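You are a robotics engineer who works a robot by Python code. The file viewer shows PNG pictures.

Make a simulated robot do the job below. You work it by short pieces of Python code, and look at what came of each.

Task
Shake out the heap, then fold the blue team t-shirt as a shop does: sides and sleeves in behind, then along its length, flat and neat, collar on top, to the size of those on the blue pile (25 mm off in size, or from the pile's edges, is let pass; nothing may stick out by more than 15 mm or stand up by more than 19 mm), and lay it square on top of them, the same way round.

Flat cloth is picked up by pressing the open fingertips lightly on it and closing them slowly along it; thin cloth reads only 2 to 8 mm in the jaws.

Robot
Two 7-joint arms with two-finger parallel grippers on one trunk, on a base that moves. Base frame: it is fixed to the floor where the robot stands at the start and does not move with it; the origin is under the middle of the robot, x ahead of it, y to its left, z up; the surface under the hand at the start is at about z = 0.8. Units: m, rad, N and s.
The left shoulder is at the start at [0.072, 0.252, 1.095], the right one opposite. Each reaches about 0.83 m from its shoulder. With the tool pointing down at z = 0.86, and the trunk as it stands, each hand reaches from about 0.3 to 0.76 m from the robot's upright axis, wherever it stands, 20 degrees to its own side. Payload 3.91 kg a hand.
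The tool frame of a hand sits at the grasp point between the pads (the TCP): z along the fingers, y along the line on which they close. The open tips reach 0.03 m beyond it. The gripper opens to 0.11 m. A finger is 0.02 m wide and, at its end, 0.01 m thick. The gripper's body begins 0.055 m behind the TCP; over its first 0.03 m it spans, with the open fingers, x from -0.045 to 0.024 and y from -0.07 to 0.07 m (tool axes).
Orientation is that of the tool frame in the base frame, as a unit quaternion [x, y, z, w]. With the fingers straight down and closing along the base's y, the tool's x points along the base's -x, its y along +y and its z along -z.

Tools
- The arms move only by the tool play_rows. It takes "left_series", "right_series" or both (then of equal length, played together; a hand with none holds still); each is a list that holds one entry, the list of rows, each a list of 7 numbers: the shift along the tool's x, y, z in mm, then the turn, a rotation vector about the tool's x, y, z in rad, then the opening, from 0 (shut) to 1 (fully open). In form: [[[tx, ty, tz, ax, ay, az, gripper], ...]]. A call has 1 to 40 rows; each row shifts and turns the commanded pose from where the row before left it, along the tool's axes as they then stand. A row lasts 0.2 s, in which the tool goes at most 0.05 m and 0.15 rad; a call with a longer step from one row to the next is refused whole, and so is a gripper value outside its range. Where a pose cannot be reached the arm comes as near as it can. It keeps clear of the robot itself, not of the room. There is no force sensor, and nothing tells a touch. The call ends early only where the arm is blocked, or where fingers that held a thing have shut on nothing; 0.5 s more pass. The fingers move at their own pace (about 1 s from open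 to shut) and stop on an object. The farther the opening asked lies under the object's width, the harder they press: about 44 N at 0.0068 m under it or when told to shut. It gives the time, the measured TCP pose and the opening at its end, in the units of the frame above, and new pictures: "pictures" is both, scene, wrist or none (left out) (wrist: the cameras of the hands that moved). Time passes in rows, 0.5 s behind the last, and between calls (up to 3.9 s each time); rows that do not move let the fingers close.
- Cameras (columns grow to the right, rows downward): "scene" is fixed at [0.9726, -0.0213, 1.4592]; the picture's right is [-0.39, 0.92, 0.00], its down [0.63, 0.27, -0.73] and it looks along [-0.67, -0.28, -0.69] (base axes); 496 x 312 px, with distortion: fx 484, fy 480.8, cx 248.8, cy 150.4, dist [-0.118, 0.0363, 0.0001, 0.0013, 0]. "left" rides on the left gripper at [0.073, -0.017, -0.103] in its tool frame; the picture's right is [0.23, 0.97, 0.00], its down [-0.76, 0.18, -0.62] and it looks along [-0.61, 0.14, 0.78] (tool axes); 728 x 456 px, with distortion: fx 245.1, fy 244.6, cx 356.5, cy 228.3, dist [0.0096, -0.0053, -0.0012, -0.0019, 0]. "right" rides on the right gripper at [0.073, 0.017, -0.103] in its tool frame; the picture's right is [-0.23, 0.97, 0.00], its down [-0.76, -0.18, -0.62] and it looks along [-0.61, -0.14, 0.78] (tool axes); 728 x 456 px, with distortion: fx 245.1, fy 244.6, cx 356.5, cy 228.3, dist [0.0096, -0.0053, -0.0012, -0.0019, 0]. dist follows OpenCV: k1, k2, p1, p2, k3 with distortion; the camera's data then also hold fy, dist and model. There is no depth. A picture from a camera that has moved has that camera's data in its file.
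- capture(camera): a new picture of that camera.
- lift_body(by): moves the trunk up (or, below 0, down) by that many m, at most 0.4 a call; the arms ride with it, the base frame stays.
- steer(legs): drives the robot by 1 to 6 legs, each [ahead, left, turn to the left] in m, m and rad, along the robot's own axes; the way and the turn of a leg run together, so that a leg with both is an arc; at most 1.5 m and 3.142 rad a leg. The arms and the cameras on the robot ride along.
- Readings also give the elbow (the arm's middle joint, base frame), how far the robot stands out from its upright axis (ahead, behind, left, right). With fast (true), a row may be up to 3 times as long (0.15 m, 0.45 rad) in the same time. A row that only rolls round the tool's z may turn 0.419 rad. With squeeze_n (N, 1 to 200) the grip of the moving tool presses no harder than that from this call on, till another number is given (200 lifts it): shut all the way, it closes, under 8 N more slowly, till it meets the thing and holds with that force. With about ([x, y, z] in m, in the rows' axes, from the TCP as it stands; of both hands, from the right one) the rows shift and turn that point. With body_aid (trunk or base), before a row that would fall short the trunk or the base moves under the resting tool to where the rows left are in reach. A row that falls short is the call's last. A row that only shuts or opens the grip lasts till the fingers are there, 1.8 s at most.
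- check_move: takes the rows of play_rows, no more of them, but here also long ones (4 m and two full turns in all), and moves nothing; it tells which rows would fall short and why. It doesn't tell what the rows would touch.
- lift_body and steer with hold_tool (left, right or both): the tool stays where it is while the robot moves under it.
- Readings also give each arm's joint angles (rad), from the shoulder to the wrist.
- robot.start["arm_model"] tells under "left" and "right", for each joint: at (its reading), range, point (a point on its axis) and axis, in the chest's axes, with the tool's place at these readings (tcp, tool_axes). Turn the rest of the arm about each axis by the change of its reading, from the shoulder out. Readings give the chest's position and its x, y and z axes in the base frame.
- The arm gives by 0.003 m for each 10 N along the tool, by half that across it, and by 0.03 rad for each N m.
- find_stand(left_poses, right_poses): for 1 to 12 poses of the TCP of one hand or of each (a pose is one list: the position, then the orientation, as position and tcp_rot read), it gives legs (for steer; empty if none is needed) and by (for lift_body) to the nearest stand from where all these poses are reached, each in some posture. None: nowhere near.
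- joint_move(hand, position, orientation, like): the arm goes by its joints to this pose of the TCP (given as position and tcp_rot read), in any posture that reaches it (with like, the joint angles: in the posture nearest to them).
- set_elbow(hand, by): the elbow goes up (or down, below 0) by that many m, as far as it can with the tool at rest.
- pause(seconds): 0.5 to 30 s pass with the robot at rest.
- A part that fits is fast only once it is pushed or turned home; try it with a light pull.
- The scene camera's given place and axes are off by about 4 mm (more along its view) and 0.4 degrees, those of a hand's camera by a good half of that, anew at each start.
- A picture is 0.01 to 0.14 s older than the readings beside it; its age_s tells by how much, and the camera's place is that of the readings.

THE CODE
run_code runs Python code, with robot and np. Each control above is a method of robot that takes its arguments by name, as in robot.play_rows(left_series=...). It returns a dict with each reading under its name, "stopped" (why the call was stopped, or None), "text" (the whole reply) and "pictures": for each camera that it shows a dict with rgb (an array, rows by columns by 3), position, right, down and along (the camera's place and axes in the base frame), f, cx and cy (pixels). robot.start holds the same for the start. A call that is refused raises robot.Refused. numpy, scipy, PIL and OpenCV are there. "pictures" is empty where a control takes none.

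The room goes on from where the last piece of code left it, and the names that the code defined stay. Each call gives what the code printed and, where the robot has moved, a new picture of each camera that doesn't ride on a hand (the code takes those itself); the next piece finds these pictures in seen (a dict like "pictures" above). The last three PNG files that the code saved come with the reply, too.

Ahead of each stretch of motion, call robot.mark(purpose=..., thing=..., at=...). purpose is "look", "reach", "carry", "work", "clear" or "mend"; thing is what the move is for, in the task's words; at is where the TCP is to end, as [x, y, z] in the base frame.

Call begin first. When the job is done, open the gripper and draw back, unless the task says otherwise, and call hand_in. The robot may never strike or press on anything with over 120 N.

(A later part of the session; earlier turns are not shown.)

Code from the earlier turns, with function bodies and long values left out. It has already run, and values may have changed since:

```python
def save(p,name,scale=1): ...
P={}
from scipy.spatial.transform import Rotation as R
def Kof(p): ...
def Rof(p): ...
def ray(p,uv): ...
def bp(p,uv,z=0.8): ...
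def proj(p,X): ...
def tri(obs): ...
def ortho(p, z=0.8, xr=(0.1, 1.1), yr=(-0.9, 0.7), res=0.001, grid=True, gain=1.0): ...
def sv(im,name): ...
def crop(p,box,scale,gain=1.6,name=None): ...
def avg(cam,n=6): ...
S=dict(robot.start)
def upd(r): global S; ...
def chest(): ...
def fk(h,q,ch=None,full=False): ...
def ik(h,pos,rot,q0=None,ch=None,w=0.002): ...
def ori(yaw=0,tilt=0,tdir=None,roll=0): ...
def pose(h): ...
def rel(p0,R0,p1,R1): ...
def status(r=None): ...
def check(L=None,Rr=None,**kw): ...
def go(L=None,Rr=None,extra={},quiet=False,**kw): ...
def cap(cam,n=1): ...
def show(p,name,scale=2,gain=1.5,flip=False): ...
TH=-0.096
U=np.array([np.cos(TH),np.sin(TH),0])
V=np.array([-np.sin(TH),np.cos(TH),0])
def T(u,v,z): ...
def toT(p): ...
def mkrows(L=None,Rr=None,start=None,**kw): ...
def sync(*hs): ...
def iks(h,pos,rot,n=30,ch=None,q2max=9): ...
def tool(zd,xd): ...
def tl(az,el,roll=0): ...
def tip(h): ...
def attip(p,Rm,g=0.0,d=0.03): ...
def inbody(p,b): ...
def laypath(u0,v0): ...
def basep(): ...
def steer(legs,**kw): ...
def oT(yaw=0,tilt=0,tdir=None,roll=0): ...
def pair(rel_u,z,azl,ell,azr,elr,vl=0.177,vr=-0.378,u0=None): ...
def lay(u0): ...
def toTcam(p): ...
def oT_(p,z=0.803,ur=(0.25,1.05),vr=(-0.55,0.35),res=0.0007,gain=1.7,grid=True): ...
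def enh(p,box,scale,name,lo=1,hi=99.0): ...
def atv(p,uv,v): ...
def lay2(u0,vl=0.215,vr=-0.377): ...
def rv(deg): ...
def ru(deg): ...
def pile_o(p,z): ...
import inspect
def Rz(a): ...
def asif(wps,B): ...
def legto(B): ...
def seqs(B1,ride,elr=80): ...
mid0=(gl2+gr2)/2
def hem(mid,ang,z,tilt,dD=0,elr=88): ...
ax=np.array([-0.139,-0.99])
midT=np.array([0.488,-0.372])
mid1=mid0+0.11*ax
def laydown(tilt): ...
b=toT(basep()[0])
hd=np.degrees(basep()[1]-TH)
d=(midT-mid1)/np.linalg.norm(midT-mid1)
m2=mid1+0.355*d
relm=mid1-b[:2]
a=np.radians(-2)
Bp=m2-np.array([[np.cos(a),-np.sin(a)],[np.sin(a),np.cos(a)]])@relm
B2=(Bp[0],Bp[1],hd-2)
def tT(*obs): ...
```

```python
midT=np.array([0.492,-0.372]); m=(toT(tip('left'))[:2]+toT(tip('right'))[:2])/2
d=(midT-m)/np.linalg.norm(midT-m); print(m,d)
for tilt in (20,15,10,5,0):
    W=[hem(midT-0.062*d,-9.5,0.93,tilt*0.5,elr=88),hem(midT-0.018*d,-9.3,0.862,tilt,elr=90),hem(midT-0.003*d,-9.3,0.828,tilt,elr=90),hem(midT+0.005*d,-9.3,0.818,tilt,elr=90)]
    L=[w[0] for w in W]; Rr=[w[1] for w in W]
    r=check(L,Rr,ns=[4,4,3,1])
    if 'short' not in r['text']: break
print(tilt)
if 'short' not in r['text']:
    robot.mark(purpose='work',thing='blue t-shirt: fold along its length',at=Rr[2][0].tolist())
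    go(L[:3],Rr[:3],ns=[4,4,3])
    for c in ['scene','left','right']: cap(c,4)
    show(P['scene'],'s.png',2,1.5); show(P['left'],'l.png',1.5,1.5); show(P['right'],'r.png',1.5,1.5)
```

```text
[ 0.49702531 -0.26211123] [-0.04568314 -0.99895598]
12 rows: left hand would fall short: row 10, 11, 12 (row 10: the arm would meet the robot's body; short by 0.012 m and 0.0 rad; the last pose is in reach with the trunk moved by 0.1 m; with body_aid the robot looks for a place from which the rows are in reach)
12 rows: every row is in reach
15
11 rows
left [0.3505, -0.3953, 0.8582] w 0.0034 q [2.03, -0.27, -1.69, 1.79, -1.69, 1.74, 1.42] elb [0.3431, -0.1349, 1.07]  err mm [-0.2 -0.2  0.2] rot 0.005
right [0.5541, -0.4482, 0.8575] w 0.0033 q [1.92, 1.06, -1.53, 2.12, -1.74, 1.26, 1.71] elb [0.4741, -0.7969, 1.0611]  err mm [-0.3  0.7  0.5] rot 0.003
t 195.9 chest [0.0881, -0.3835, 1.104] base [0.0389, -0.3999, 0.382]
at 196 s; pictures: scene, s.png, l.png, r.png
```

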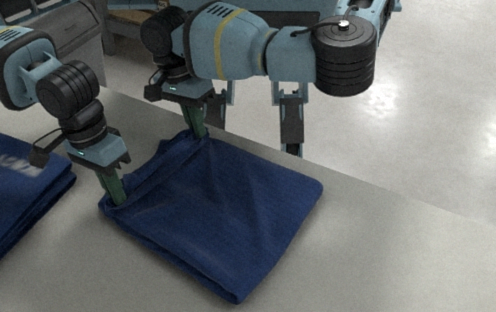

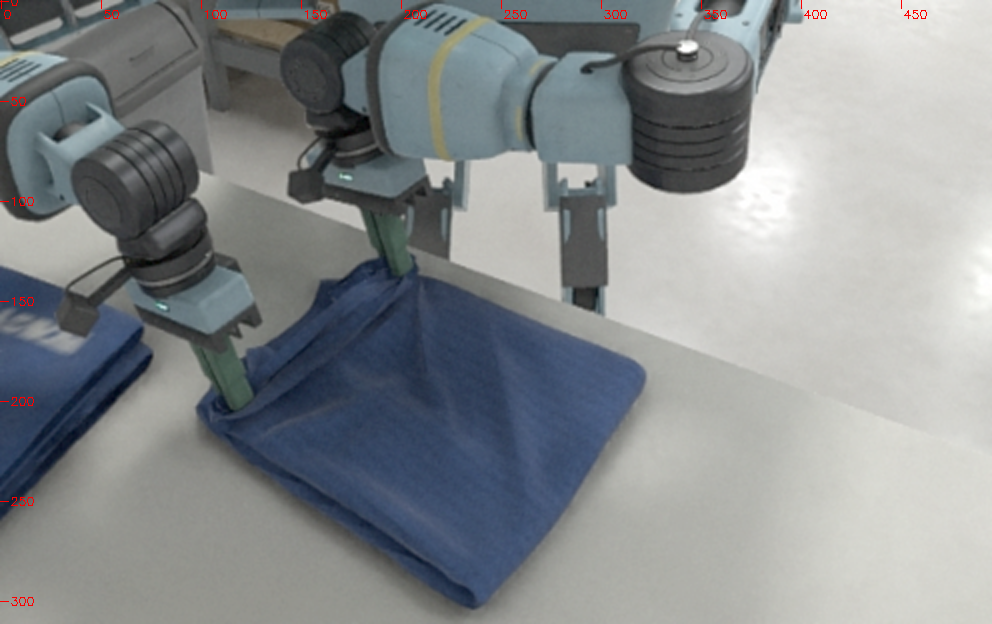

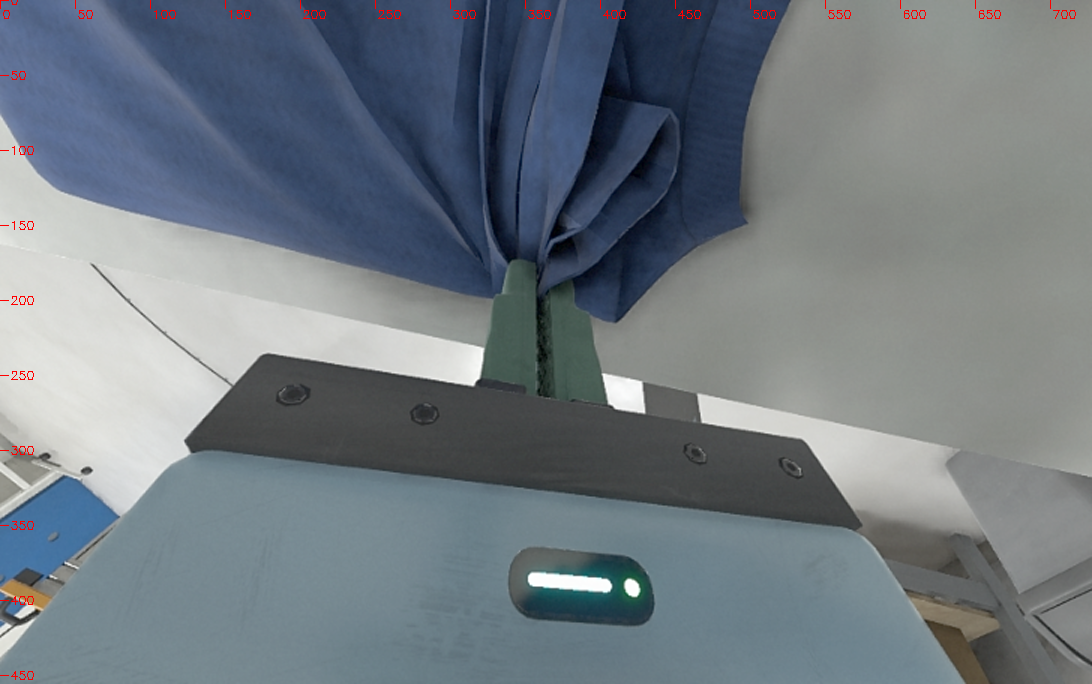

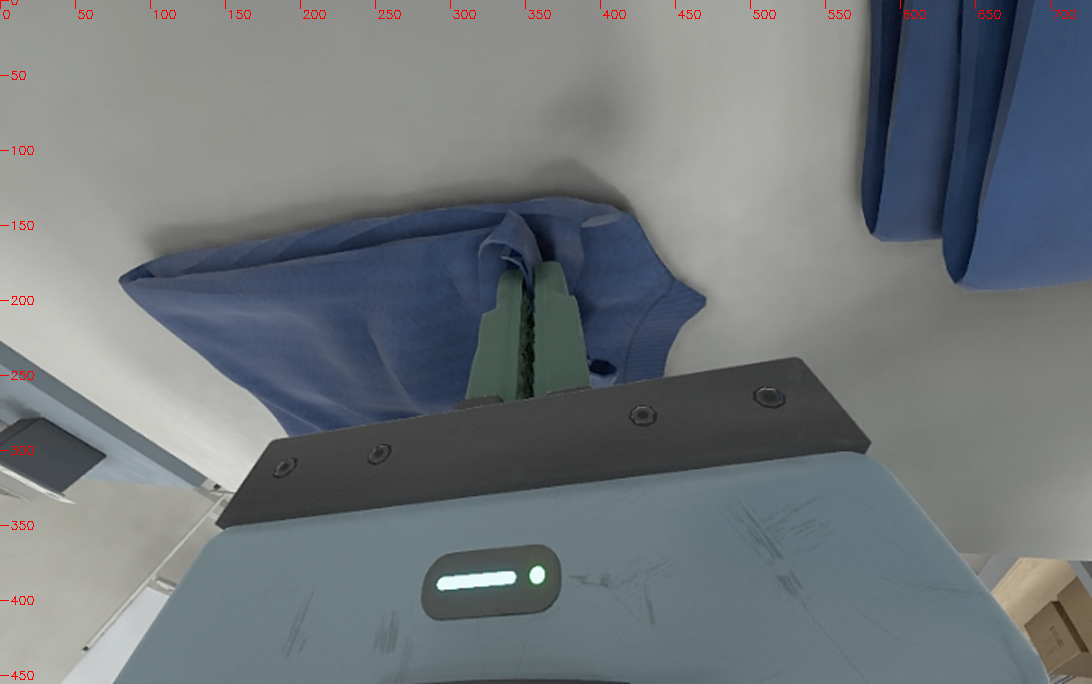

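```python
sv(oT_(P['scene'],0.815,(0.3,0.72),(-0.52,0.0),0.0005),'o.png')
sv(oT_(P['left'],0.812,(0.33,0.52),(-0.5,-0.2),0.0003),'ol.png')
sv(oT_(P['right'],0.812,(0.45,0.72),(-0.5,-0.05),0.0004),'or.png')
print(toT(tip('left')),toT(tip('right')))
```

```text
[ 0.3879166  -0.35229694  0.82919751] [ 0.59583128 -0.38532931  0.82853381]
at 196 s; pictures: o.png, ol.png, or.png
```

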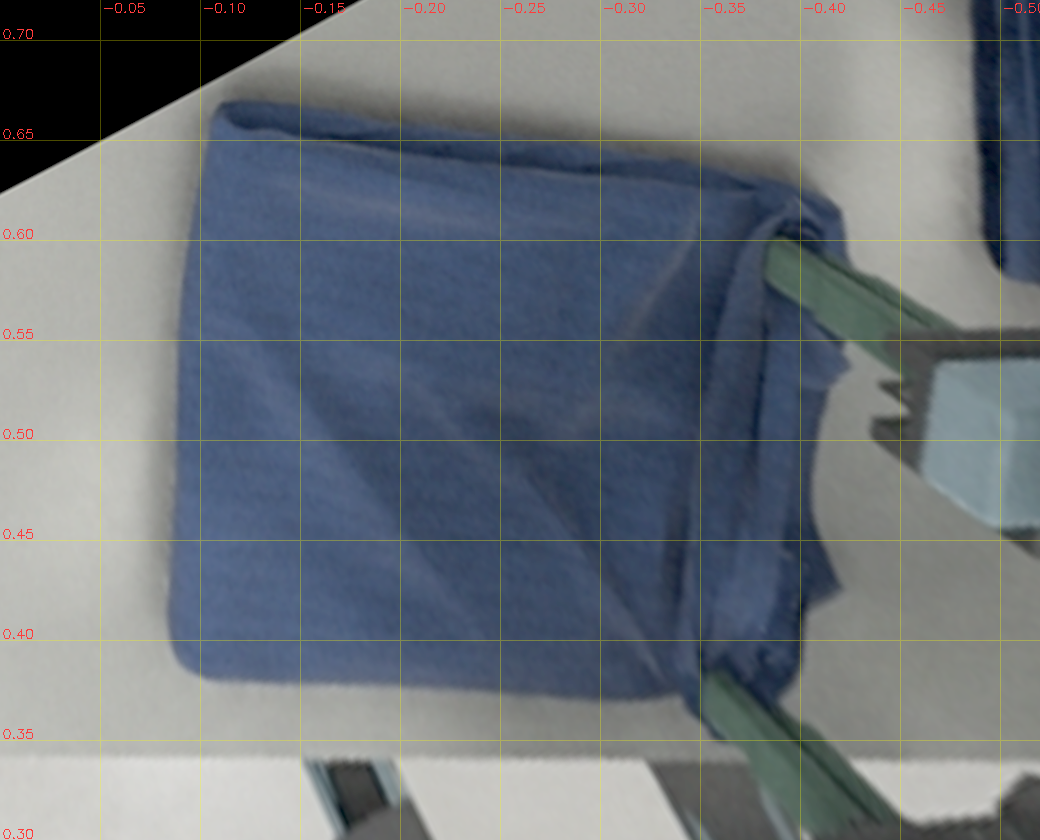

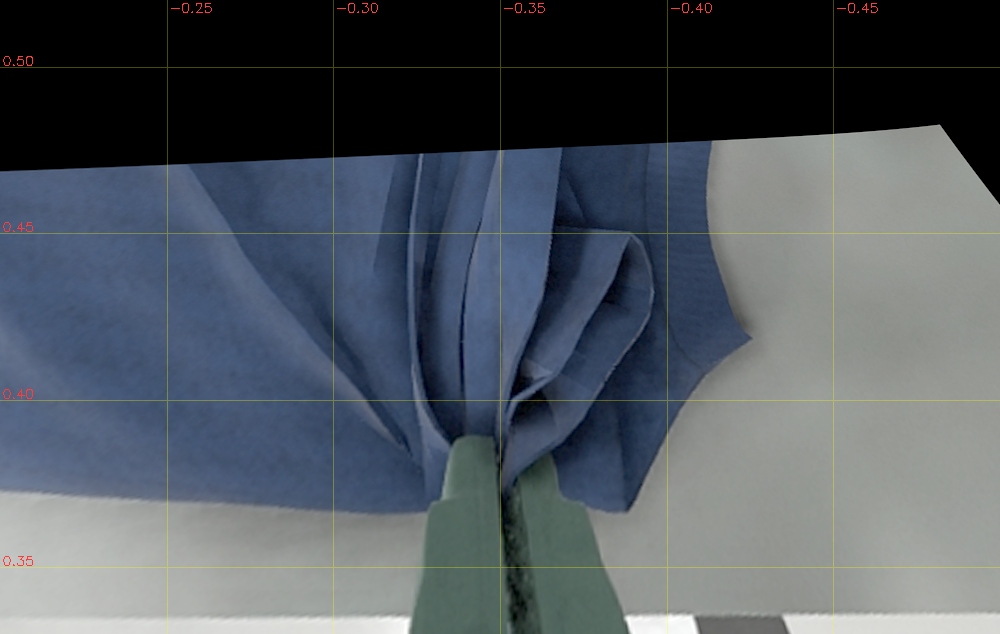

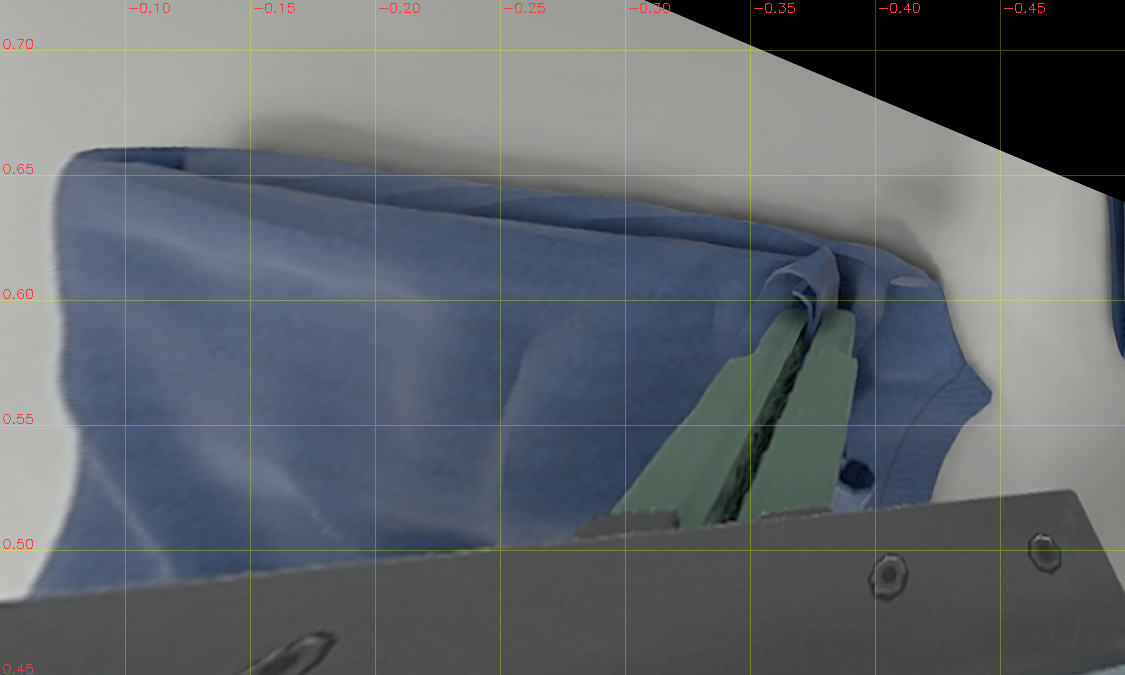

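```python
def Rt(ang,tilt,el=90): return R.from_rotvec(np.radians(tilt)*(np.cos(np.radians(ang))*U+np.sin(np.radians(ang))*V)).as_matrix()@tl(ang,el)
aa=np.array([-0.15,-0.989])
pl=np.array([0.388,-0.353]); pr=np.array([0.596,-0.397])
L=[attip(T(*pl,0.823),Rt(-9.3,15),0),attip(T(*(pl+0.008*aa),0.825),Rt(-9.3,12),0.17),attip(T(*(pl+0.045*aa),0.824),Rt(-9.3,-3),0.17),attip(T(*(pl+0.045*aa+[0.01,0.0]),0.90),Rt(-9.3,-5),0.3)]
Rr=[attip(T(*pr,0.822),Rt(-9.3,15),0),attip(T(*(pr+0.008*aa),0.824),Rt(-9.3,12),0.17),attip(T(*(pr+0.045*aa),0.823),Rt(-9.3,-3),0.17),attip(T(*(pr+0.045*aa+[0.01,0.0]),0.90),Rt(-9.3,-5),0.3)]
r=check(L,Rr,ns=[3,2,4,3])
if 'short' not in r['text']:
    robot.mark(purpose='work',thing='blue t-shirt: fold along its length',at=Rr[0][0].tolist())
    go(L[:1],Rr[:1],ns=[3])
    robot.mark(purpose='clear',thing='blue t-shirt',at=Rr[-1][0].tolist())
    go(L[1:],Rr[1:],ns=[2,4,3])
    for c in ['scene','left','right']: cap(c,4)
    show(P['scene'],'s.png',2,1.5); show(P['left'],'l.png',1.5,1.5); show(P['right'],'r.png',1.5,1.5)
```

```text
12 rows: every row is in reach
3 rows
left [0.3502, -0.3964, 0.8522] w 0.0034 q [2.02, -0.27, -1.7, 1.78, -1.7, 1.73, 1.42] elb [0.3429, -0.136, 1.067]  err mm [-0.2 -0.3  0.2] rot 0.005
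right [0.5536, -0.4586, 0.8514] w 0.0033 q [1.9, 1.09, -1.53, 2.13, -1.75, 1.24, 1.69] elb [0.468, -0.8061, 1.06]  err mm [0.4 1.2 0.4] rot 0.006
t 196.9 chest [0.088, -0.3835, 1.104] base [0.0389, -0.3999, 0.382]
9 rows
left [0.3516, -0.4306, 0.9299] w 0.033 q [2.02, -0.19, -1.45, 1.82, -1.59, 1.64, 1.36] elb [0.341, -0.11, 1.0731]  err mm [-0.4  0.   0. ] rot 0.004
right [0.5547, -0.4933, 0.9302] w 0.0333 q [2.11, 0.99, -1.51, 2.05, -1.52, 1.72, 1.7] elb [0.4878, -0.7769, 1.0992]  err mm [-0.1  1.1  0.3] rot 0.002
t 199.0 chest [0.0874, -0.3835, 1.1049] base [0.0389, -0.3998, 0.382]
at 199 s; pictures: scene, s.png, l.png, r.png
```

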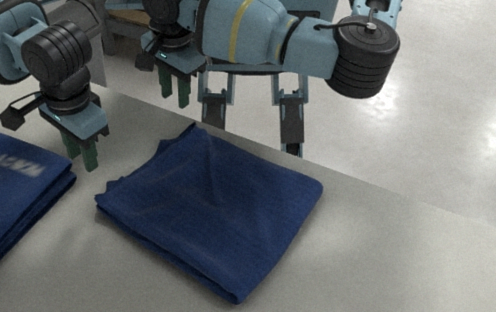

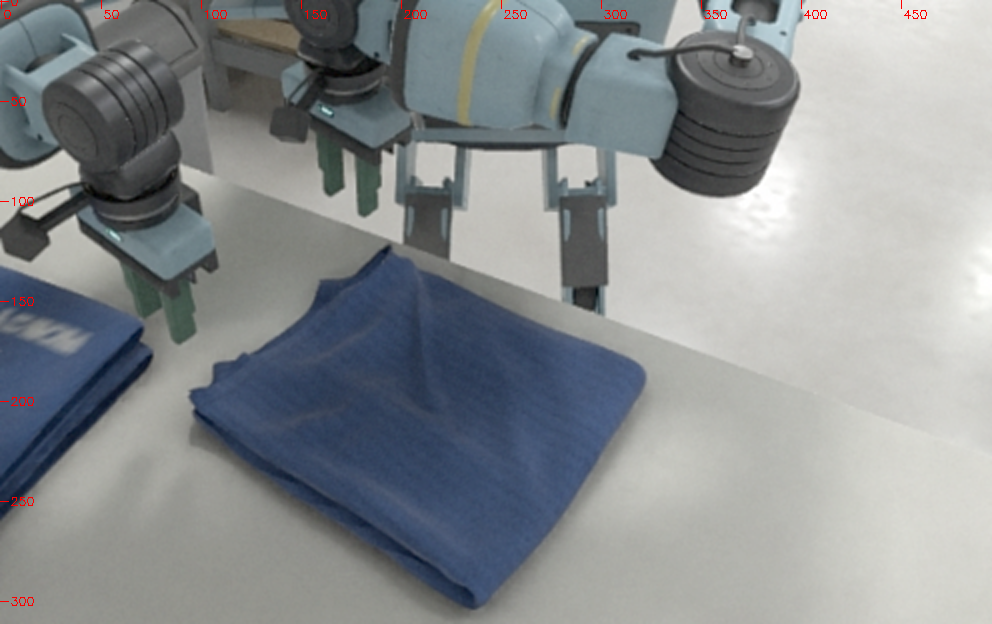

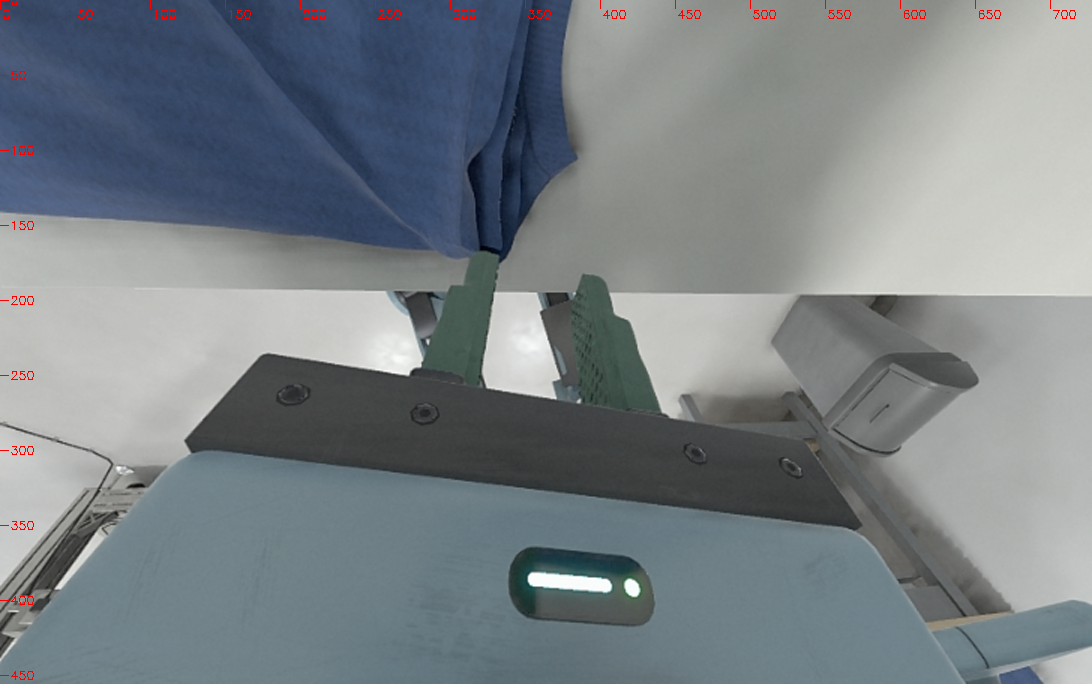

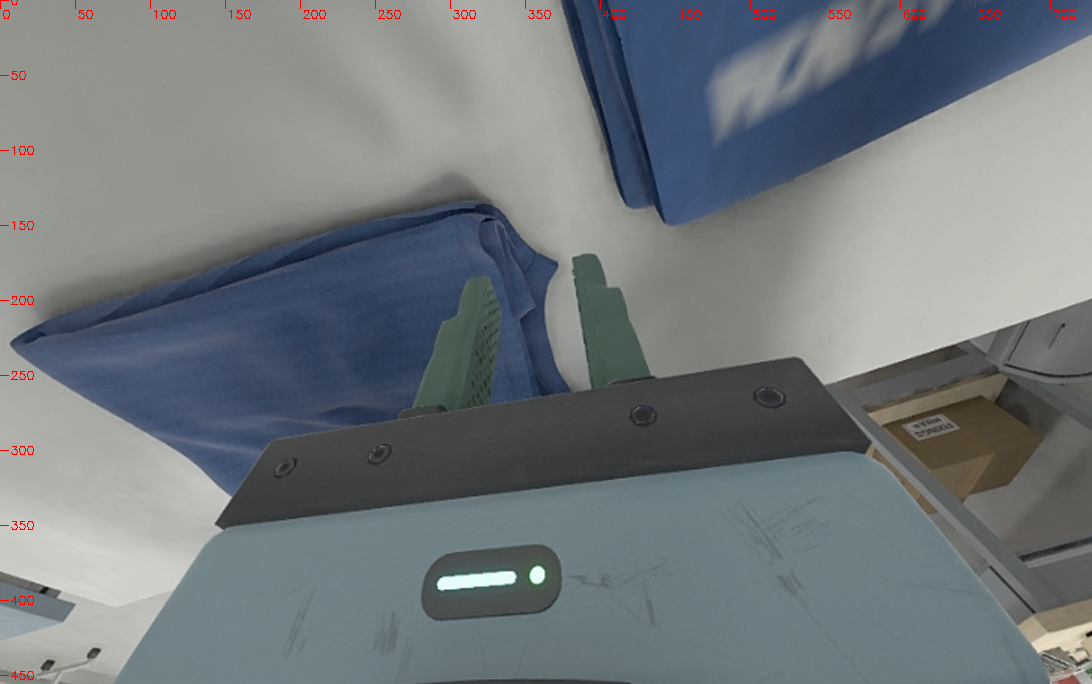

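```python
sv(oT_(P['scene'],0.812,(0.3,0.72),(-0.52,0.0),0.0005),'o.png')
sv(oT_(P['left'],0.81,(0.32,0.56),(-0.5,-0.05),0.0004),'ol.png')
sv(oT_(P['right'],0.81,(0.36,0.72),(-0.52,-0.02),0.00045),'or.png')
```

```text
at 199 s; pictures: o.png, ol.png, or.png
```

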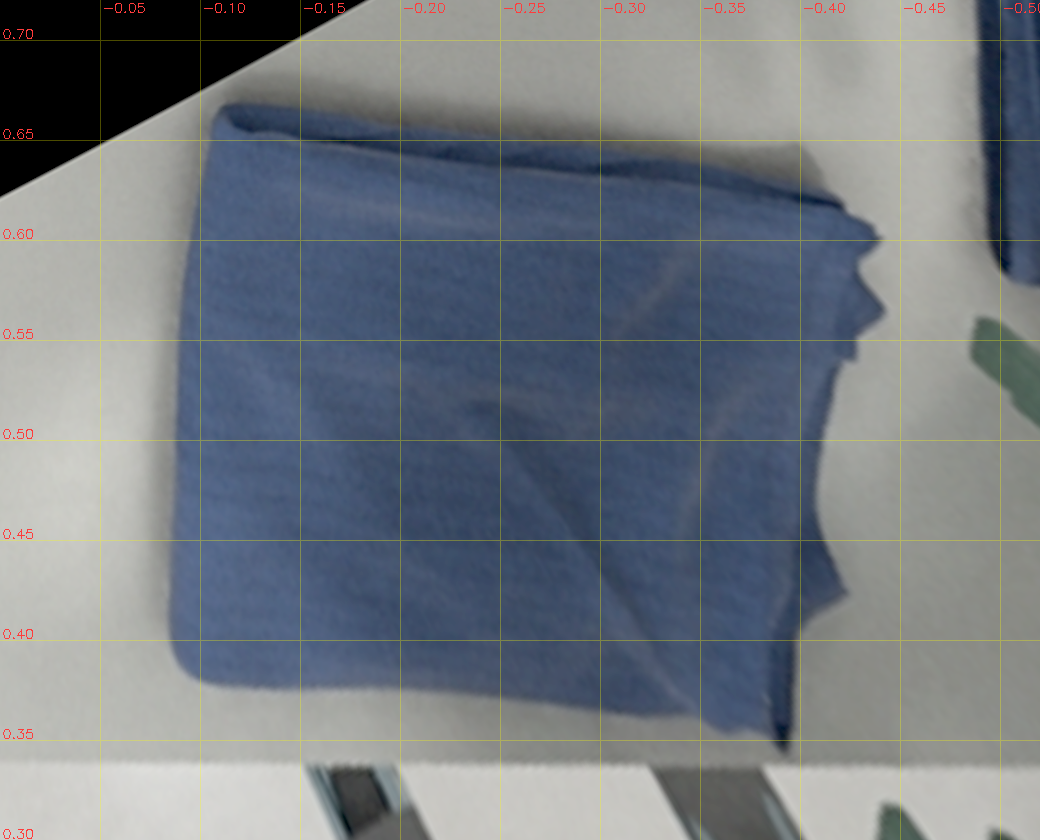

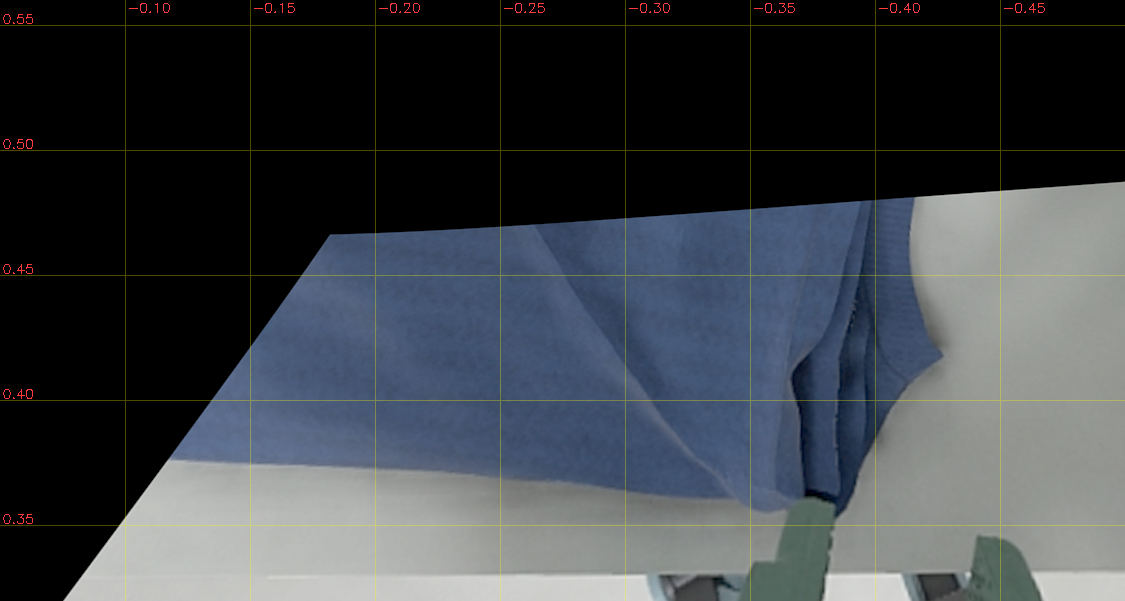

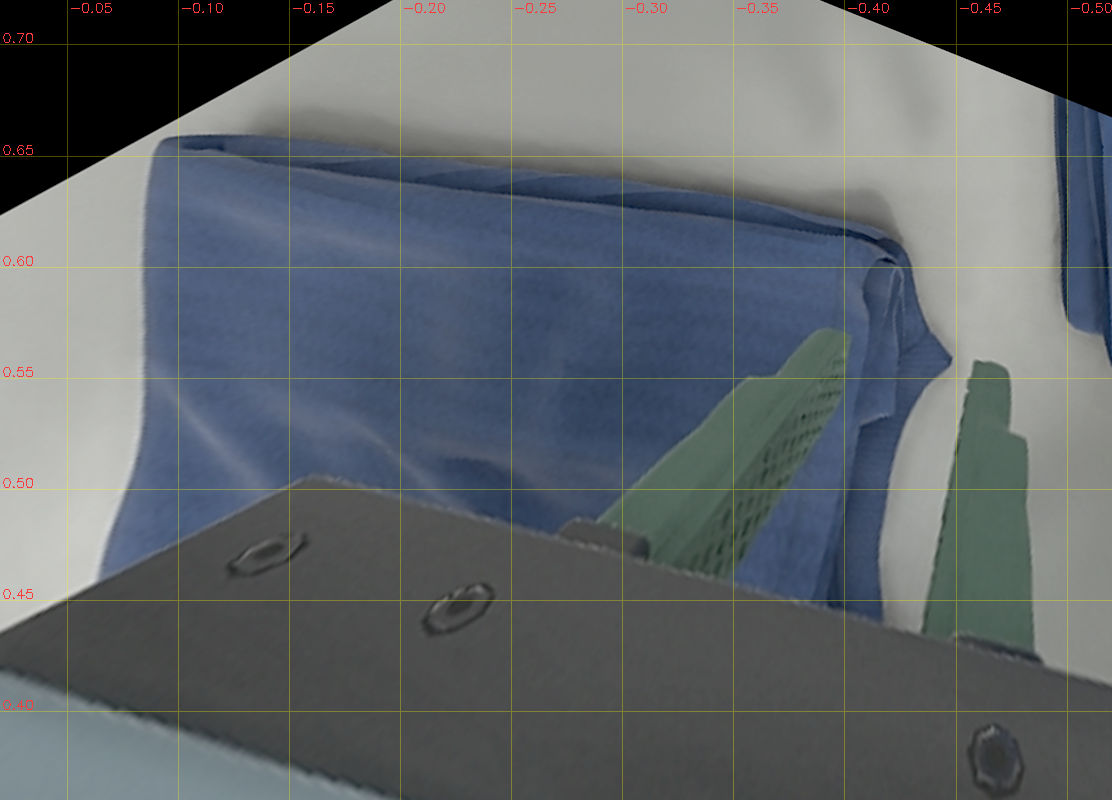

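```python
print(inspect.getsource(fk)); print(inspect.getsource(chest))
print({k:S[k] for k in S if 'chest' in k})
p,Rm,pts=fk('right',np.array(S['right_joint angles']),None,True); print(np.round(pts,3)); print(np.linalg.norm(pts[5]-p),np.linalg.norm(pts[3]-pts[1]),np.linalg.norm(pts[5]-pts[3]))
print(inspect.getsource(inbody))
print(robot.start['text'][:1500] if 'text' in robot.start else robot.start.keys())
```

```text
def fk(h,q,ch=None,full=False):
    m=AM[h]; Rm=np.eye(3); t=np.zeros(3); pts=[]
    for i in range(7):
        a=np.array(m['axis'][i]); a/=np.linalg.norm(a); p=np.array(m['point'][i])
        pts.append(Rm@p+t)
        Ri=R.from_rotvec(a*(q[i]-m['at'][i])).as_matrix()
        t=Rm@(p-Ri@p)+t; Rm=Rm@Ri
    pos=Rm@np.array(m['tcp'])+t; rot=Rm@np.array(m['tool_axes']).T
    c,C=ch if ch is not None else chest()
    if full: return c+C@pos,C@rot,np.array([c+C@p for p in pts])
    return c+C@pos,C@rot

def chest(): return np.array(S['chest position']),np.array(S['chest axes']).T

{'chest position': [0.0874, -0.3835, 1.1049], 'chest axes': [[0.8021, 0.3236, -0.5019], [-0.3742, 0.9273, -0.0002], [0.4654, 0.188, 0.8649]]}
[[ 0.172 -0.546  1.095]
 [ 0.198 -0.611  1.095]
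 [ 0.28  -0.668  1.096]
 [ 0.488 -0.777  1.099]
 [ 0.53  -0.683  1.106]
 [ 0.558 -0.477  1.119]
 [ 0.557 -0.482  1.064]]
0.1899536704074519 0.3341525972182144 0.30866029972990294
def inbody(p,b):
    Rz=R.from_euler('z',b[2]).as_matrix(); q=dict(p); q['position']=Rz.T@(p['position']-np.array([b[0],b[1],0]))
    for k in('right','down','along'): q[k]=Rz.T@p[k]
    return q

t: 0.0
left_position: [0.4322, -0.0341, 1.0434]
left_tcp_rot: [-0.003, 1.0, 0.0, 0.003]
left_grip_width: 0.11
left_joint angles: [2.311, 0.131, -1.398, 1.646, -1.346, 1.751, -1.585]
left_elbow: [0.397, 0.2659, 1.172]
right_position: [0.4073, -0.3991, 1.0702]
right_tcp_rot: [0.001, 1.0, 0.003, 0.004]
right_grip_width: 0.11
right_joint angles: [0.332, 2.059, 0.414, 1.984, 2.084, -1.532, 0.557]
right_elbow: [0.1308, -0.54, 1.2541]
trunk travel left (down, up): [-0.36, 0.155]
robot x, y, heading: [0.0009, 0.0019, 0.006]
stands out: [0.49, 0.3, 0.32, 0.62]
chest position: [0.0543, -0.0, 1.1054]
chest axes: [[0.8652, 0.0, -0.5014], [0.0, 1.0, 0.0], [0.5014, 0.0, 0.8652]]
at 199 s; pictures: none, as the robot has not moved
```

```python
def pairp(mid,ang,z,tilt,Dd,flip=(0,0),g=0,elr=90):
    """left/right fingertips Dd apart along azimuth ang (left->right); tilt>0: fingers point to the left of that direction"""
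    e=np.array([np.cos(np.radians(ang)),np.sin(np.radians(ang))])*Dd/2
    F=R.from_euler('z',180,degrees=True).as_matrix()
    a=Rt(ang,tilt); b=Rt(ang,tilt,elr)
    if flip[0]: a=a@F
    if flip[1]: b=b@F
    return attip(T(*(np.array(mid)-e),z),a,g), attip(T(*(np.array(mid)+e),z),b,g)
b=toT(basep()[0]); hd=np.degrees(basep()[1]-TH); B0=(b[0],b[1],hd); print(B0)
B3=(0.135,-0.674,4.0)
def carry(flip):
    Dd=0.212
    W=[pairp((0.525,-0.10),-5,0.88,-10,Dd,flip,0.4,86),pairp((0.525,-0.10),-5,0.805,-10,Dd,flip,0.4,86),pairp((0.52,-0.16),-5,0.95,0,Dd,flip,0,88),pairp((0.53,-0.19),-8,1.10,12,Dd,flip),
       pairp((0.60,-0.13),hd-90,1.19,42,Dd,flip)]
    W2=[pairp((0.925,-0.619),-86,1.17,55,Dd,flip),pairp((0.76,-0.63),-86,0.99,50,Dd,flip),pairp((0.594,-0.642),-86,0.845,45,Dd,flip)]
    return [w[0] for w in W]+asif([w[0] for w in W2],B3),[w[1] for w in W]+asif([w[1] for w in W2],B3)
for flip in [(0,0),(0,1),(1,1)]:
    L,Rr=carry(flip); print(flip)
    check(L,Rr,step=0.1,rstep=0.5)
    for h,ws in (('left',L),('right',Rr)):
        q=np.array(S[h+'_joint angles']); 
        if flip[h=='right']: q[6]-=np.pi
        for w in ws:
            q,e=ik(h,w[0],w[1],q); print('  ',h,q.round(2),round(e,4))
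```

```text
(np.float64(0.07704276067337815), np.float64(-0.3942304694310481), np.float64(27.38738260725335))
(0, 0)
21 rows: every row is in reach
   left [ 1.92  0.65 -1.34  1.95 -1.53  1.62  0.73] 0.0
   left [ 1.8   0.65 -1.43  1.92 -1.67  1.5   0.68] 0.0
   left [ 2.11  0.43 -1.35  1.99 -1.47  1.77  1.01] 0.0
   left [ 2.5   0.22 -1.34  1.74 -1.24  1.98  0.96] 0.0
   left [ 2.62  0.47 -1.46  1.66 -1.75  1.6  -0.39] 0.0
   left [ 2.46  0.21 -1.59  0.95 -1.99  1.13 -0.73] 0.0
   left [ 2.28  0.55 -1.68  1.92 -2.3   1.36 -0.1 ] 0.0
   left [ 2.01  0.56 -1.86  2.39 -2.61  1.65  0.32] 0.0
   right [ 2.11 -0.22 -1.61  0.53 -1.63  1.71  1.31] 0.0002
   right [ 1.99 -0.27 -1.66  0.44 -1.68  1.6   1.28] 0.0
   right [ 2.19  0.2  -1.48  1.21 -1.56  1.7   1.58] 0.0
   right [ 2.37  0.36 -1.31  1.28 -1.42  1.77  1.6 ] 0.0
   right [ 2.46  0.46 -1.25  1.67 -1.88  1.75  2.71] 0.0
   right [ 2.37  0.19 -1.4   0.94 -2.15  1.21  2.37] 0.0
   right [ 2.12  0.54 -1.49  1.91 -2.37  1.47  2.96] 0.0
   right [ 1.44  0.55 -1.28  2.38 -2.83  1.87  2.97] 0.0051
(0, 1)
24 rows: right hand would fall short: row 4, 5, 6, 7, 8, 9, 10, 11, 12, 13, 14, 15, 16, 17, 18, 19, 20, 21, 22, 23, 24 (row 4: joint 3, 7 at its end (1 is at the shoulder); short by 0.024 m and 0.227 rad; the last pose is in reach with the trunk moved by 0.1 m; with body_aid the robot looks for a place from which the rows are in reach)
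   left [ 1.92  0.65 -1.34  1.95 -1.53  1.62  0.73] 0.0
   left [ 1.8   0.65 -1.43  1.92 -1.67  1.5   0.68] 0.0
   left [ 2.11  0.43 -1.35  1.99 -1.47  1.77  1.01] 0.0
   left [ 2.5   0.22 -1.34  1.74 -1.24  1.98  0.96] 0.0
   left [ 2.62  0.47 -1.46  1.66 -1.75  1.6  -0.39] 0.0
   left [ 2.46  0.21 -1.59  0.95 -1.99  1.13 -0.73] 0.0
   left [ 2.28  0.55 -1.68  1.92 -2.3   1.36 -0.1 ] 0.0
   left [ 2.01  0.56 -1.86  2.39 -2.61  1.65  0.32] 0.0
   right [ 2.11 -0.23 -1.61  0.53 -1.63  1.71 -1.83] 0.0002
   right [ 1.99 -0.27 -1.66  0.44 -1.68  1.6  -1.87] 0.0
   right [ 2.19  0.2  -1.48  1.21 -1.56  1.7  -1.56] 0.0
   right [ 2.37  0.35 -1.31  1.28 -1.42  1.77 -1.54] 0.0
   right [ 2.46  0.46 -1.25  1.67 -1.88  1.75 -0.43] 0.0
   right [ 2.37  0.19 -1.4   0.94 -2.15  1.21 -0.78] 0.0
   right [ 2.13  0.54 -1.49  1.91 -2.37  1.47 -0.19] 0.0
   right [ 1.85  0.57 -1.7   2.38 -2.67  1.73  0.2 ] 0.0
(1, 1)
24 rows: left hand would fall short: row 14, 15, 16, 17, 18, 19, 20, 21, 22 (row 14: joint 7 at its end (1 is at the shoulder); short by 0.013 m and 0.07 rad; another posture of the arm reaches the last pose; with body_aid the robot looks for a place from which the rows are in reach)
right hand would fall short: row 4, 5, 6, 7, 8, 9, 10, 11, 12, 13, 14, 15, 16, 17, 18, 19, 20, 21, 22, 23, 24 (row 4: joint 3, 7 at its end (1 is at the shoulder); short by 0.024 m and 0.227 rad; the last pose is in reach with the trunk moved by 0.1 m; with body_aid the robot looks for a place from which the rows are in reach)
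   left [ 1.92  0.65 -1.34  1.95 -1.53  1.62 -2.42] 0.0
   left [ 1.8   0.65 -1.43  1.92 -1.67  1.5  -2.46] 0.0
   left [ 2.11  0.43 -1.35  1.99 -1.47  1.77 -2.13] 0.0
   left [ 2.5   0.22 -1.34  1.74 -1.24  1.98 -2.18] 0.0
   left [ 2.94  0.45 -1.91  1.91 -1.8   1.28 -2.97] 0.0714
   left [ 2.9   0.09 -2.54  1.32 -1.94  0.53 -2.97] 0.0581
   left [ 2.94  0.18 -2.51  1.92 -2.06  0.72 -2.74] 0.0
   left [ 2.65  0.15 -2.46  2.39 -2.46  1.2  -2.18] 0.0
   right [ 2.11 -0.23 -1.61  0.53 -1.63  1.71 -1.83] 0.0002
   right [ 1.99 -0.27 -1.66  0.44 -1.68  1.6  -1.87] 0.0
   right [ 2.19  0.2  -1.48  1.21 -1.56  1.7  -1.56] 0.0
   right [ 2.37  0.35 -1.31  1.28 -1.42  1.77 -1.54] 0.0
   right [ 2.46  0.46 -1.25  1.67 -1.88  1.75 -0.43] 0.0
   right [ 2.37  0.19 -1.4   0.94 -2.15  1.21 -0.78] 0.0
   right [ 2.13  0.54 -1.49  1.91 -2.37  1.47 -0.19] 0.0
   right [ 1.85  0.57 -1.7   2.38 -2.67  1.73  0.2 ] 0.0
at 199 s; pictures: scene
```

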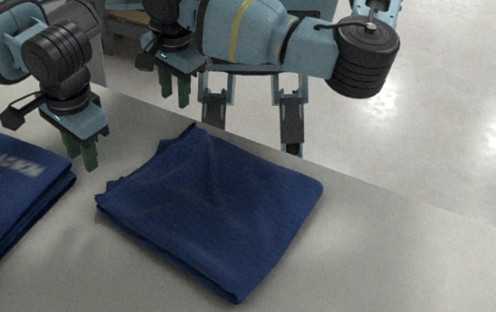

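```python
def chest_at(B,pitch=0,x=-0.0135,z=1.256):
    hb=np.radians(B[2])+TH; M=Rz(hb); return T(B[0],B[1],0)+M@np.array([x,0,z]), M@R.from_euler('y',pitch,degrees=True).as_matrix()
Dd=0.212
for B3,pitch in [((0.19,-0.67,4),0),((0.19,-0.67,4),10),((0.17,-0.67,4),0)]:
    print(B3,pitch)
    W2=[pairp((0.925,-0.619),-86,1.20,45,Dd),pairp((0.925,-0.619),-86,1.16,45,Dd),pairp((0.76,-0.63),-86,0.99,45,Dd),pairp((0.594,-0.642),-86,0.845,45,Dd),pairp((0.55,-0.645),-86,0.89,45,Dd)]
    for i,h in enumerate(('left','right')):
        q=np.array([[2.0,0.47,-1.46,1.2,-1.75,1.3,-0.39],[2.0,0.46,-1.25,1.2,-1.88,1.3,2.5]][i])
        for w in W2:
            q,e=ik(h,w[i][0],w[i][1],q,chest_at(B3,pitch)); print('  ',h,q.round(2),round(e,4))
for zz in (1.2,):
    W2=[pairp((0.925,-0.619),-86,1.20,45,Dd),pairp((0.594,-0.642),-86,0.845,45,Dd)]
    q=lambda w:[*w[0].tolist(),*R.from_matrix(w[1]).as_quat().tolist()]
    print(robot.find_stand(left_poses=[q(w[0]) for w in W2],right_poses=[q(w[1]) for w in W2])['text'])
```

```text
(0.19, -0.67, 4) 0
   left [ 1.78  0.19 -1.66  0.91 -1.93  1.08 -0.73] 0.0
   left [ 1.73  0.21 -1.69  0.96 -1.98  1.04 -0.67] 0.0
   left [ 1.47  0.5  -1.78  1.79 -2.53  1.23 -0.02] 0.0
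   left [ 1.52  0.23 -2.45  2.06 -2.83  1.36  0.83] 0.0002
   left [ 1.58  0.24 -2.42  2.27 -2.78  1.52  0.87] 0.0
   right [ 1.71  0.19 -1.5   0.91 -2.06  1.15  2.37] 0.0
   right [ 1.65  0.21 -1.53  0.96 -2.11  1.11  2.43] 0.0
   right [ 1.29  0.52 -1.55  1.79 -2.61  1.32  2.97] 0.0
   right [ 0.83  0.6  -1.48  2.04 -2.83  1.44  2.97] 0.0461
   right [ 0.79  0.62 -1.41  2.26 -2.83  1.63  2.97] 0.0469
(0.19, -0.67, 4) 10
   left [ 1.95  0.19 -1.63  0.9  -1.95  1.1  -0.75] 0.0
   left [ 1.89  0.21 -1.66  0.95 -2.    1.06 -0.68] 0.0
   left [ 1.63  0.51 -1.74  1.79 -2.53  1.24 -0.04] 0.0
   left [ 1.69  0.25 -2.43  2.07 -2.83  1.36  0.81] 0.0002
   left [ 1.75  0.25 -2.4   2.28 -2.78  1.53  0.85] 0.0
   right [ 1.88  0.19 -1.46  0.9  -2.09  1.17  2.36] 0.0
   right [ 1.82  0.21 -1.49  0.95 -2.13  1.13  2.42] 0.0
   right [ 1.47  0.52 -1.55  1.79 -2.6   1.32  2.97] 0.0
   right [ 1.01  0.6  -1.48  2.05 -2.83  1.45  2.97] 0.0453
   right [ 0.97  0.62 -1.41  2.27 -2.83  1.64  2.97] 0.0459
(0.17, -0.67, 4) 0
   left [ 1.76  0.1  -1.64  0.71 -1.9   1.05 -0.85] 0.0001
   left [ 1.71  0.13 -1.67  0.77 -1.94  1.   -0.78] 0.0
   left [ 1.45  0.48 -1.74  1.7  -2.51  1.19 -0.08] 0.0
   left [ 1.5   0.28 -2.39  2.01 -2.83  1.31  0.75] 0.0002
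   left [ 1.56  0.29 -2.37  2.23 -2.79  1.48  0.78] 0.0
   right [ 1.71  0.11 -1.48  0.72 -2.04  1.11  2.27] 0.0
   right [ 1.65  0.14 -1.51  0.78 -2.08  1.06  2.33] 0.0
   right [ 1.34  0.5  -1.6   1.71 -2.57  1.25  2.97] 0.0
   right [ 0.86  0.59 -1.49  1.99 -2.83  1.4   2.97] 0.0411
   right [ 0.82  0.62 -1.42  2.22 -2.83  1.59  2.97] 0.0416
legs: [[0.075, -0.3, 0.0], [0.0, 0.0, -0.524]]
by: 0.1
at 199 s; pictures: scene
```

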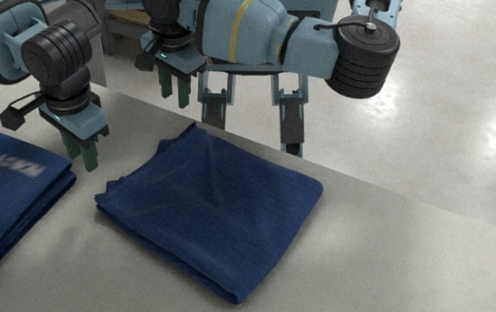

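```python
def carry2(B3,t0,t1,flip=(0,0)):
    W=[pairp((0.525,-0.10),-5,0.88,-10,Dd,flip,0.4,86),pairp((0.525,-0.10),-5,0.805,-10,Dd,flip,0.4,86),pairp((0.52,-0.16),-5,0.95,0,Dd,flip,0,88),pairp((0.53,-0.19),-8,1.10,12,Dd,flip),
       pairp((0.60,-0.13),hd-90,1.19,42,Dd,flip)]
    W2=[pairp((0.935,-0.619),-86,1.18,t0,Dd,flip),pairp((0.76,-0.63),-86,0.99,(t0+t1)/2,Dd,flip),pairp((0.585,-0.642),-86,0.843,t1,Dd,flip),pairp((0.545,-0.645),-86,0.865,t1-10,Dd,flip)]
    return [w[0] for w in W]+asif([w[0] for w in W2],B3),[w[1] for w in W]+asif([w[1] for w in W2],B3)
for B3,t0,t1 in [((0.12,-0.67,4),60,45),((0.12,-0.63,0),60,45),((0.12,-0.60,-4),60,45),((0.14,-0.63,0),55,40),((0.10,-0.63,0),65,50),((0.12,-0.60,0),60,45)]:
    L,Rr=carry2(B3,t0,t1); print(B3,t0,t1); check(L,Rr,step=0.1,rstep=0.5)
    for h,ws in (('left',L),('right',Rr)):
        q=np.array(S[h+'_joint angles'])
        for i,w in enumerate(ws):
            q,e=ik(h,w[0],w[1],q)
            if i in (5,7,8): print('  ',h,q.round(2),round(e,4))
```

```text
(0.12, -0.67, 4) 60 45
22 rows: every row is in reach
   left [ 2.45  0.15 -1.61  0.83 -2.04  1.02 -0.74] 0.0001
   left [ 2.02  0.55 -1.87  2.36 -2.61  1.63  0.33] 0.0
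   left [ 2.07  0.56 -1.75  2.43 -2.31  1.66  0.32] 0.0
   right [ 2.37  0.17 -1.41  0.85 -2.19  1.1   2.35] 0.0001
   right [ 1.45  0.57 -1.29  2.37 -2.83  1.84  2.97] 0.004
   right [ 1.44  0.54 -1.15  2.45 -2.6   1.98  2.97] 0.0077
(0.12, -0.63, 0) 60 45
22 rows: every row is in reach
   left [ 2.46  0.19 -1.63  0.91 -2.08  1.08 -0.64] 0.0
   left [ 2.04  0.47 -1.88  2.35 -2.56  1.71  0.44] 0.0
   left [ 2.08  0.48 -1.75  2.42 -2.27  1.73  0.43] 0.0
   right [ 2.36  0.13 -1.39  0.79 -2.15  1.05  2.26] 0.0001
   right [ 1.5   0.65 -1.34  2.38 -2.8   1.72  2.97] 0.0
   right [ 1.51  0.6  -1.2   2.45 -2.53  1.9   2.97] 0.0
(0.12, -0.6, -4) 60 45
22 rows: every row is in reach
   left [ 2.48  0.25 -1.64  0.99 -2.12  1.14 -0.57] 0.0
   left [ 2.05  0.43 -1.89  2.34 -2.52  1.77  0.52] 0.0
   left [ 2.07  0.44 -1.74  2.41 -2.25  1.78  0.52] 0.0
   right [ 2.36  0.05 -1.37  0.66 -2.09  0.99  2.14] 0.0001
   right [ 1.59  0.69 -1.42  2.36 -2.75  1.61  2.97] 0.0
   right [ 1.63  0.67 -1.3   2.43 -2.46  1.76  2.97] 0.0
(0.14, -0.63, 0) 55 40
22 rows: every row is in reach
   left [ 2.48  0.21 -1.6   0.94 -2.01  1.18 -0.68] 0.0
   left [ 2.06  0.47 -1.86  2.38 -2.45  1.7   0.45] 0.0
   left [ 2.09  0.48 -1.72  2.44 -2.16  1.71  0.45] 0.0
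   right [ 2.38  0.14 -1.37  0.82 -2.09  1.16  2.23] 0.0001
   right [ 1.49  0.63 -1.3   2.41 -2.7   1.79  2.97] 0.0
   right [ 1.47  0.57 -1.13  2.47 -2.43  1.98  2.97] 0.0011
(0.1, -0.63, 0) 65 50
22 rows: right hand would fall short: row 21 (row 21: joint 5, 7 at its end (1 is at the shoulder); short by 0.009 m and 0.0 rad; the last pose is in reach with the trunk moved by 0.15 m; with body_aid the robot looks for a place from which the rows are in reach)
   left [ 2.44  0.17 -1.66  0.87 -2.16  0.99 -0.6 ] 0.0
   left [ 2.02  0.47 -1.91  2.31 -2.68  1.71  0.43] 0.0
   left [ 2.06  0.48 -1.77  2.4  -2.39  1.75  0.41] 0.0
   right [ 2.34  0.11 -1.42  0.73 -2.2   0.93  2.28] 0.0001
   right [ 1.54  0.66 -1.38  2.33 -2.83  1.64  2.97] 0.009
   right [ 1.54  0.63 -1.26  2.43 -2.63  1.83  2.97] 0.0
(0.12, -0.6, 0) 60 45
22 rows: every row is in reach
   left [ 2.47  0.11 -1.64  0.84 -2.08  1.09 -0.63] 0.0001
   left [ 2.06  0.36 -1.89  2.29 -2.51  1.72  0.49] 0.0
   left [ 2.08  0.37 -1.75  2.35 -2.25  1.74  0.48] 0.0
   right [ 2.35  0.21 -1.38  0.85 -2.14  1.05  2.24] 0.0001
   right [ 1.52  0.76 -1.35  2.42 -2.78  1.65  2.97] 0.0
   right [ 1.55  0.73 -1.22  2.48 -2.47  1.82  2.97] 0.0031
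at 199 s; pictures: scene
```

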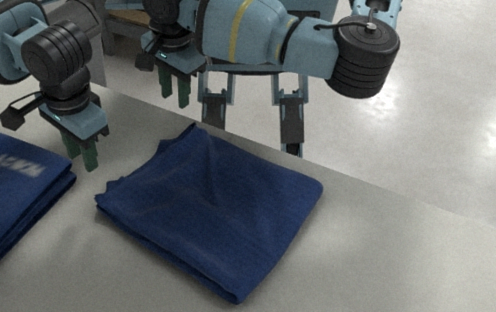

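```python
flip=(0,1)
def pre(Dd,mid,ang,elr=87):
    w=pairp(mid,ang,0.89,-10,Dd,flip,0.4,elr)
    l0=attip(T(0.40,-0.22,0.92),tl(-7,90),0.4); r0=attip(T(0.66,-0.27,0.93),tl(85,88),0.4)
    return [l0,w[0]],[r0,w[1]]
for Dd in (0.212,0.22):
  for B3,t0,t1 in [((0.12,-0.66,2),60,42)]:
    L,Rr=carry2(B3,t0,t1,flip); l0,r0=pre(Dd,(0.525,-0.10),-5)
    print(Dd); check(l0+L[1:],r0+Rr[1:],step=0.1,rstep=0.5)
    check(l0,r0)
```

```text
0.212
26 rows: every row is in reach
26 rows: every row is in reach
0.22
26 rows: right hand would fall short: row 9 (row 9: the arm would meet the robot's body; short by 0.021 m and 0.0 rad; the last pose is in reach with the trunk moved by 0.15 m; with body_aid the robot looks for a place from which the rows are in reach)
26 rows: every row is in reach
at 199 s; pictures: scene
```

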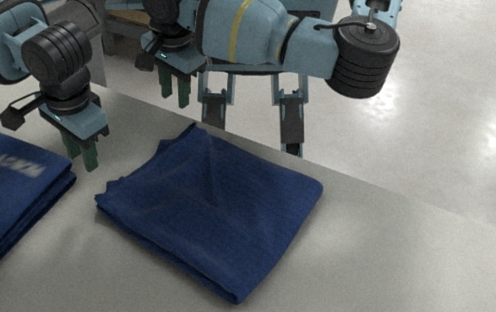

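```python
Dd=0.22; B1=(0.115,-0.355,27.4)
l0,r0=pre(Dd,(0.525,-0.10),-5,90)
w=pairp((0.525,-0.10),-5,0.803,-10,Dd,flip,0.4,90)
r=check(asif(l0+[w[0]],B1),asif(r0+[w[1]],B1))
if 'short' not in r['text']:
    robot.mark(purpose='reach',thing='blue t-shirt: corners of the fold end',at=r0[-1][0].tolist())
    steer([legto(B1)])
    l0[0]=attip(T(0.425,-0.22,0.91),tl(-7,90),0.4); r0[0]=attip(T(0.655,-0.25,0.915),tl(85,89),0.4)
    r=check(l0,r0)
    if 'short' not in r['text']:
        go(l0,r0)
        for c in ['scene','left','right']: cap(c,4)
        sv(oT_(P['left'],0.81,(0.32,0.60),(-0.3,0.05),0.0004),'ol.png')
        sv(oT_(P['right'],0.81,(0.48,0.74),(-0.3,0.05),0.0004),'or.png')
        show(P['scene'],'s.png',2,1.5)
```

```text
28 rows: every row is in reach
left [0.3913, -0.396, 0.9297] w 0.033 q [2.02, -0.2, -1.45, 1.82, -1.59, 1.64, 1.36] elb [0.3811, -0.0749, 1.074]  err mm [0. 0. 0.] rot 0.000
right [0.5945, -0.4587, 0.9301] w 0.0333 q [2.11, 0.99, -1.51, 2.05, -1.52, 1.72, 1.7] elb [0.5281, -0.742, 1.099]  err mm [0. 0. 0.] rot 0.000
t 200.5 chest [0.1275, -0.3484, 1.1052] base [0.0774, -0.367, 0.382]
base in table frame [ 0.112 -0.358  0.   ] 0.478 stands out [0.52, 0.3, 0.32, 0.58]
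26 rows: every row is in reach
26 rows
left [0.4061, -0.1242, 0.9194] w 0.045 q [1.91, 0.64, -1.32, 2.13, -1.52, 1.63, 0.91] elb [0.2439, 0.16, 1.05]  err mm [ 0.3  0.5 -0.1] rot 0.006
right [0.6217, -0.1651, 0.9193] w 0.0423 q [2.1, 0.02, -1.55, 1.0, -1.58, 1.77, -1.58] elb [0.5381, -0.428, 1.099]  err mm [-0.4 -0.3 -0.2] rot 0.005
t 206.8 chest [0.128, -0.3481, 1.1056] base [0.0776, -0.3669, 0.382]
at 207 s; pictures: scene, ol.png, or.png, s.png
```

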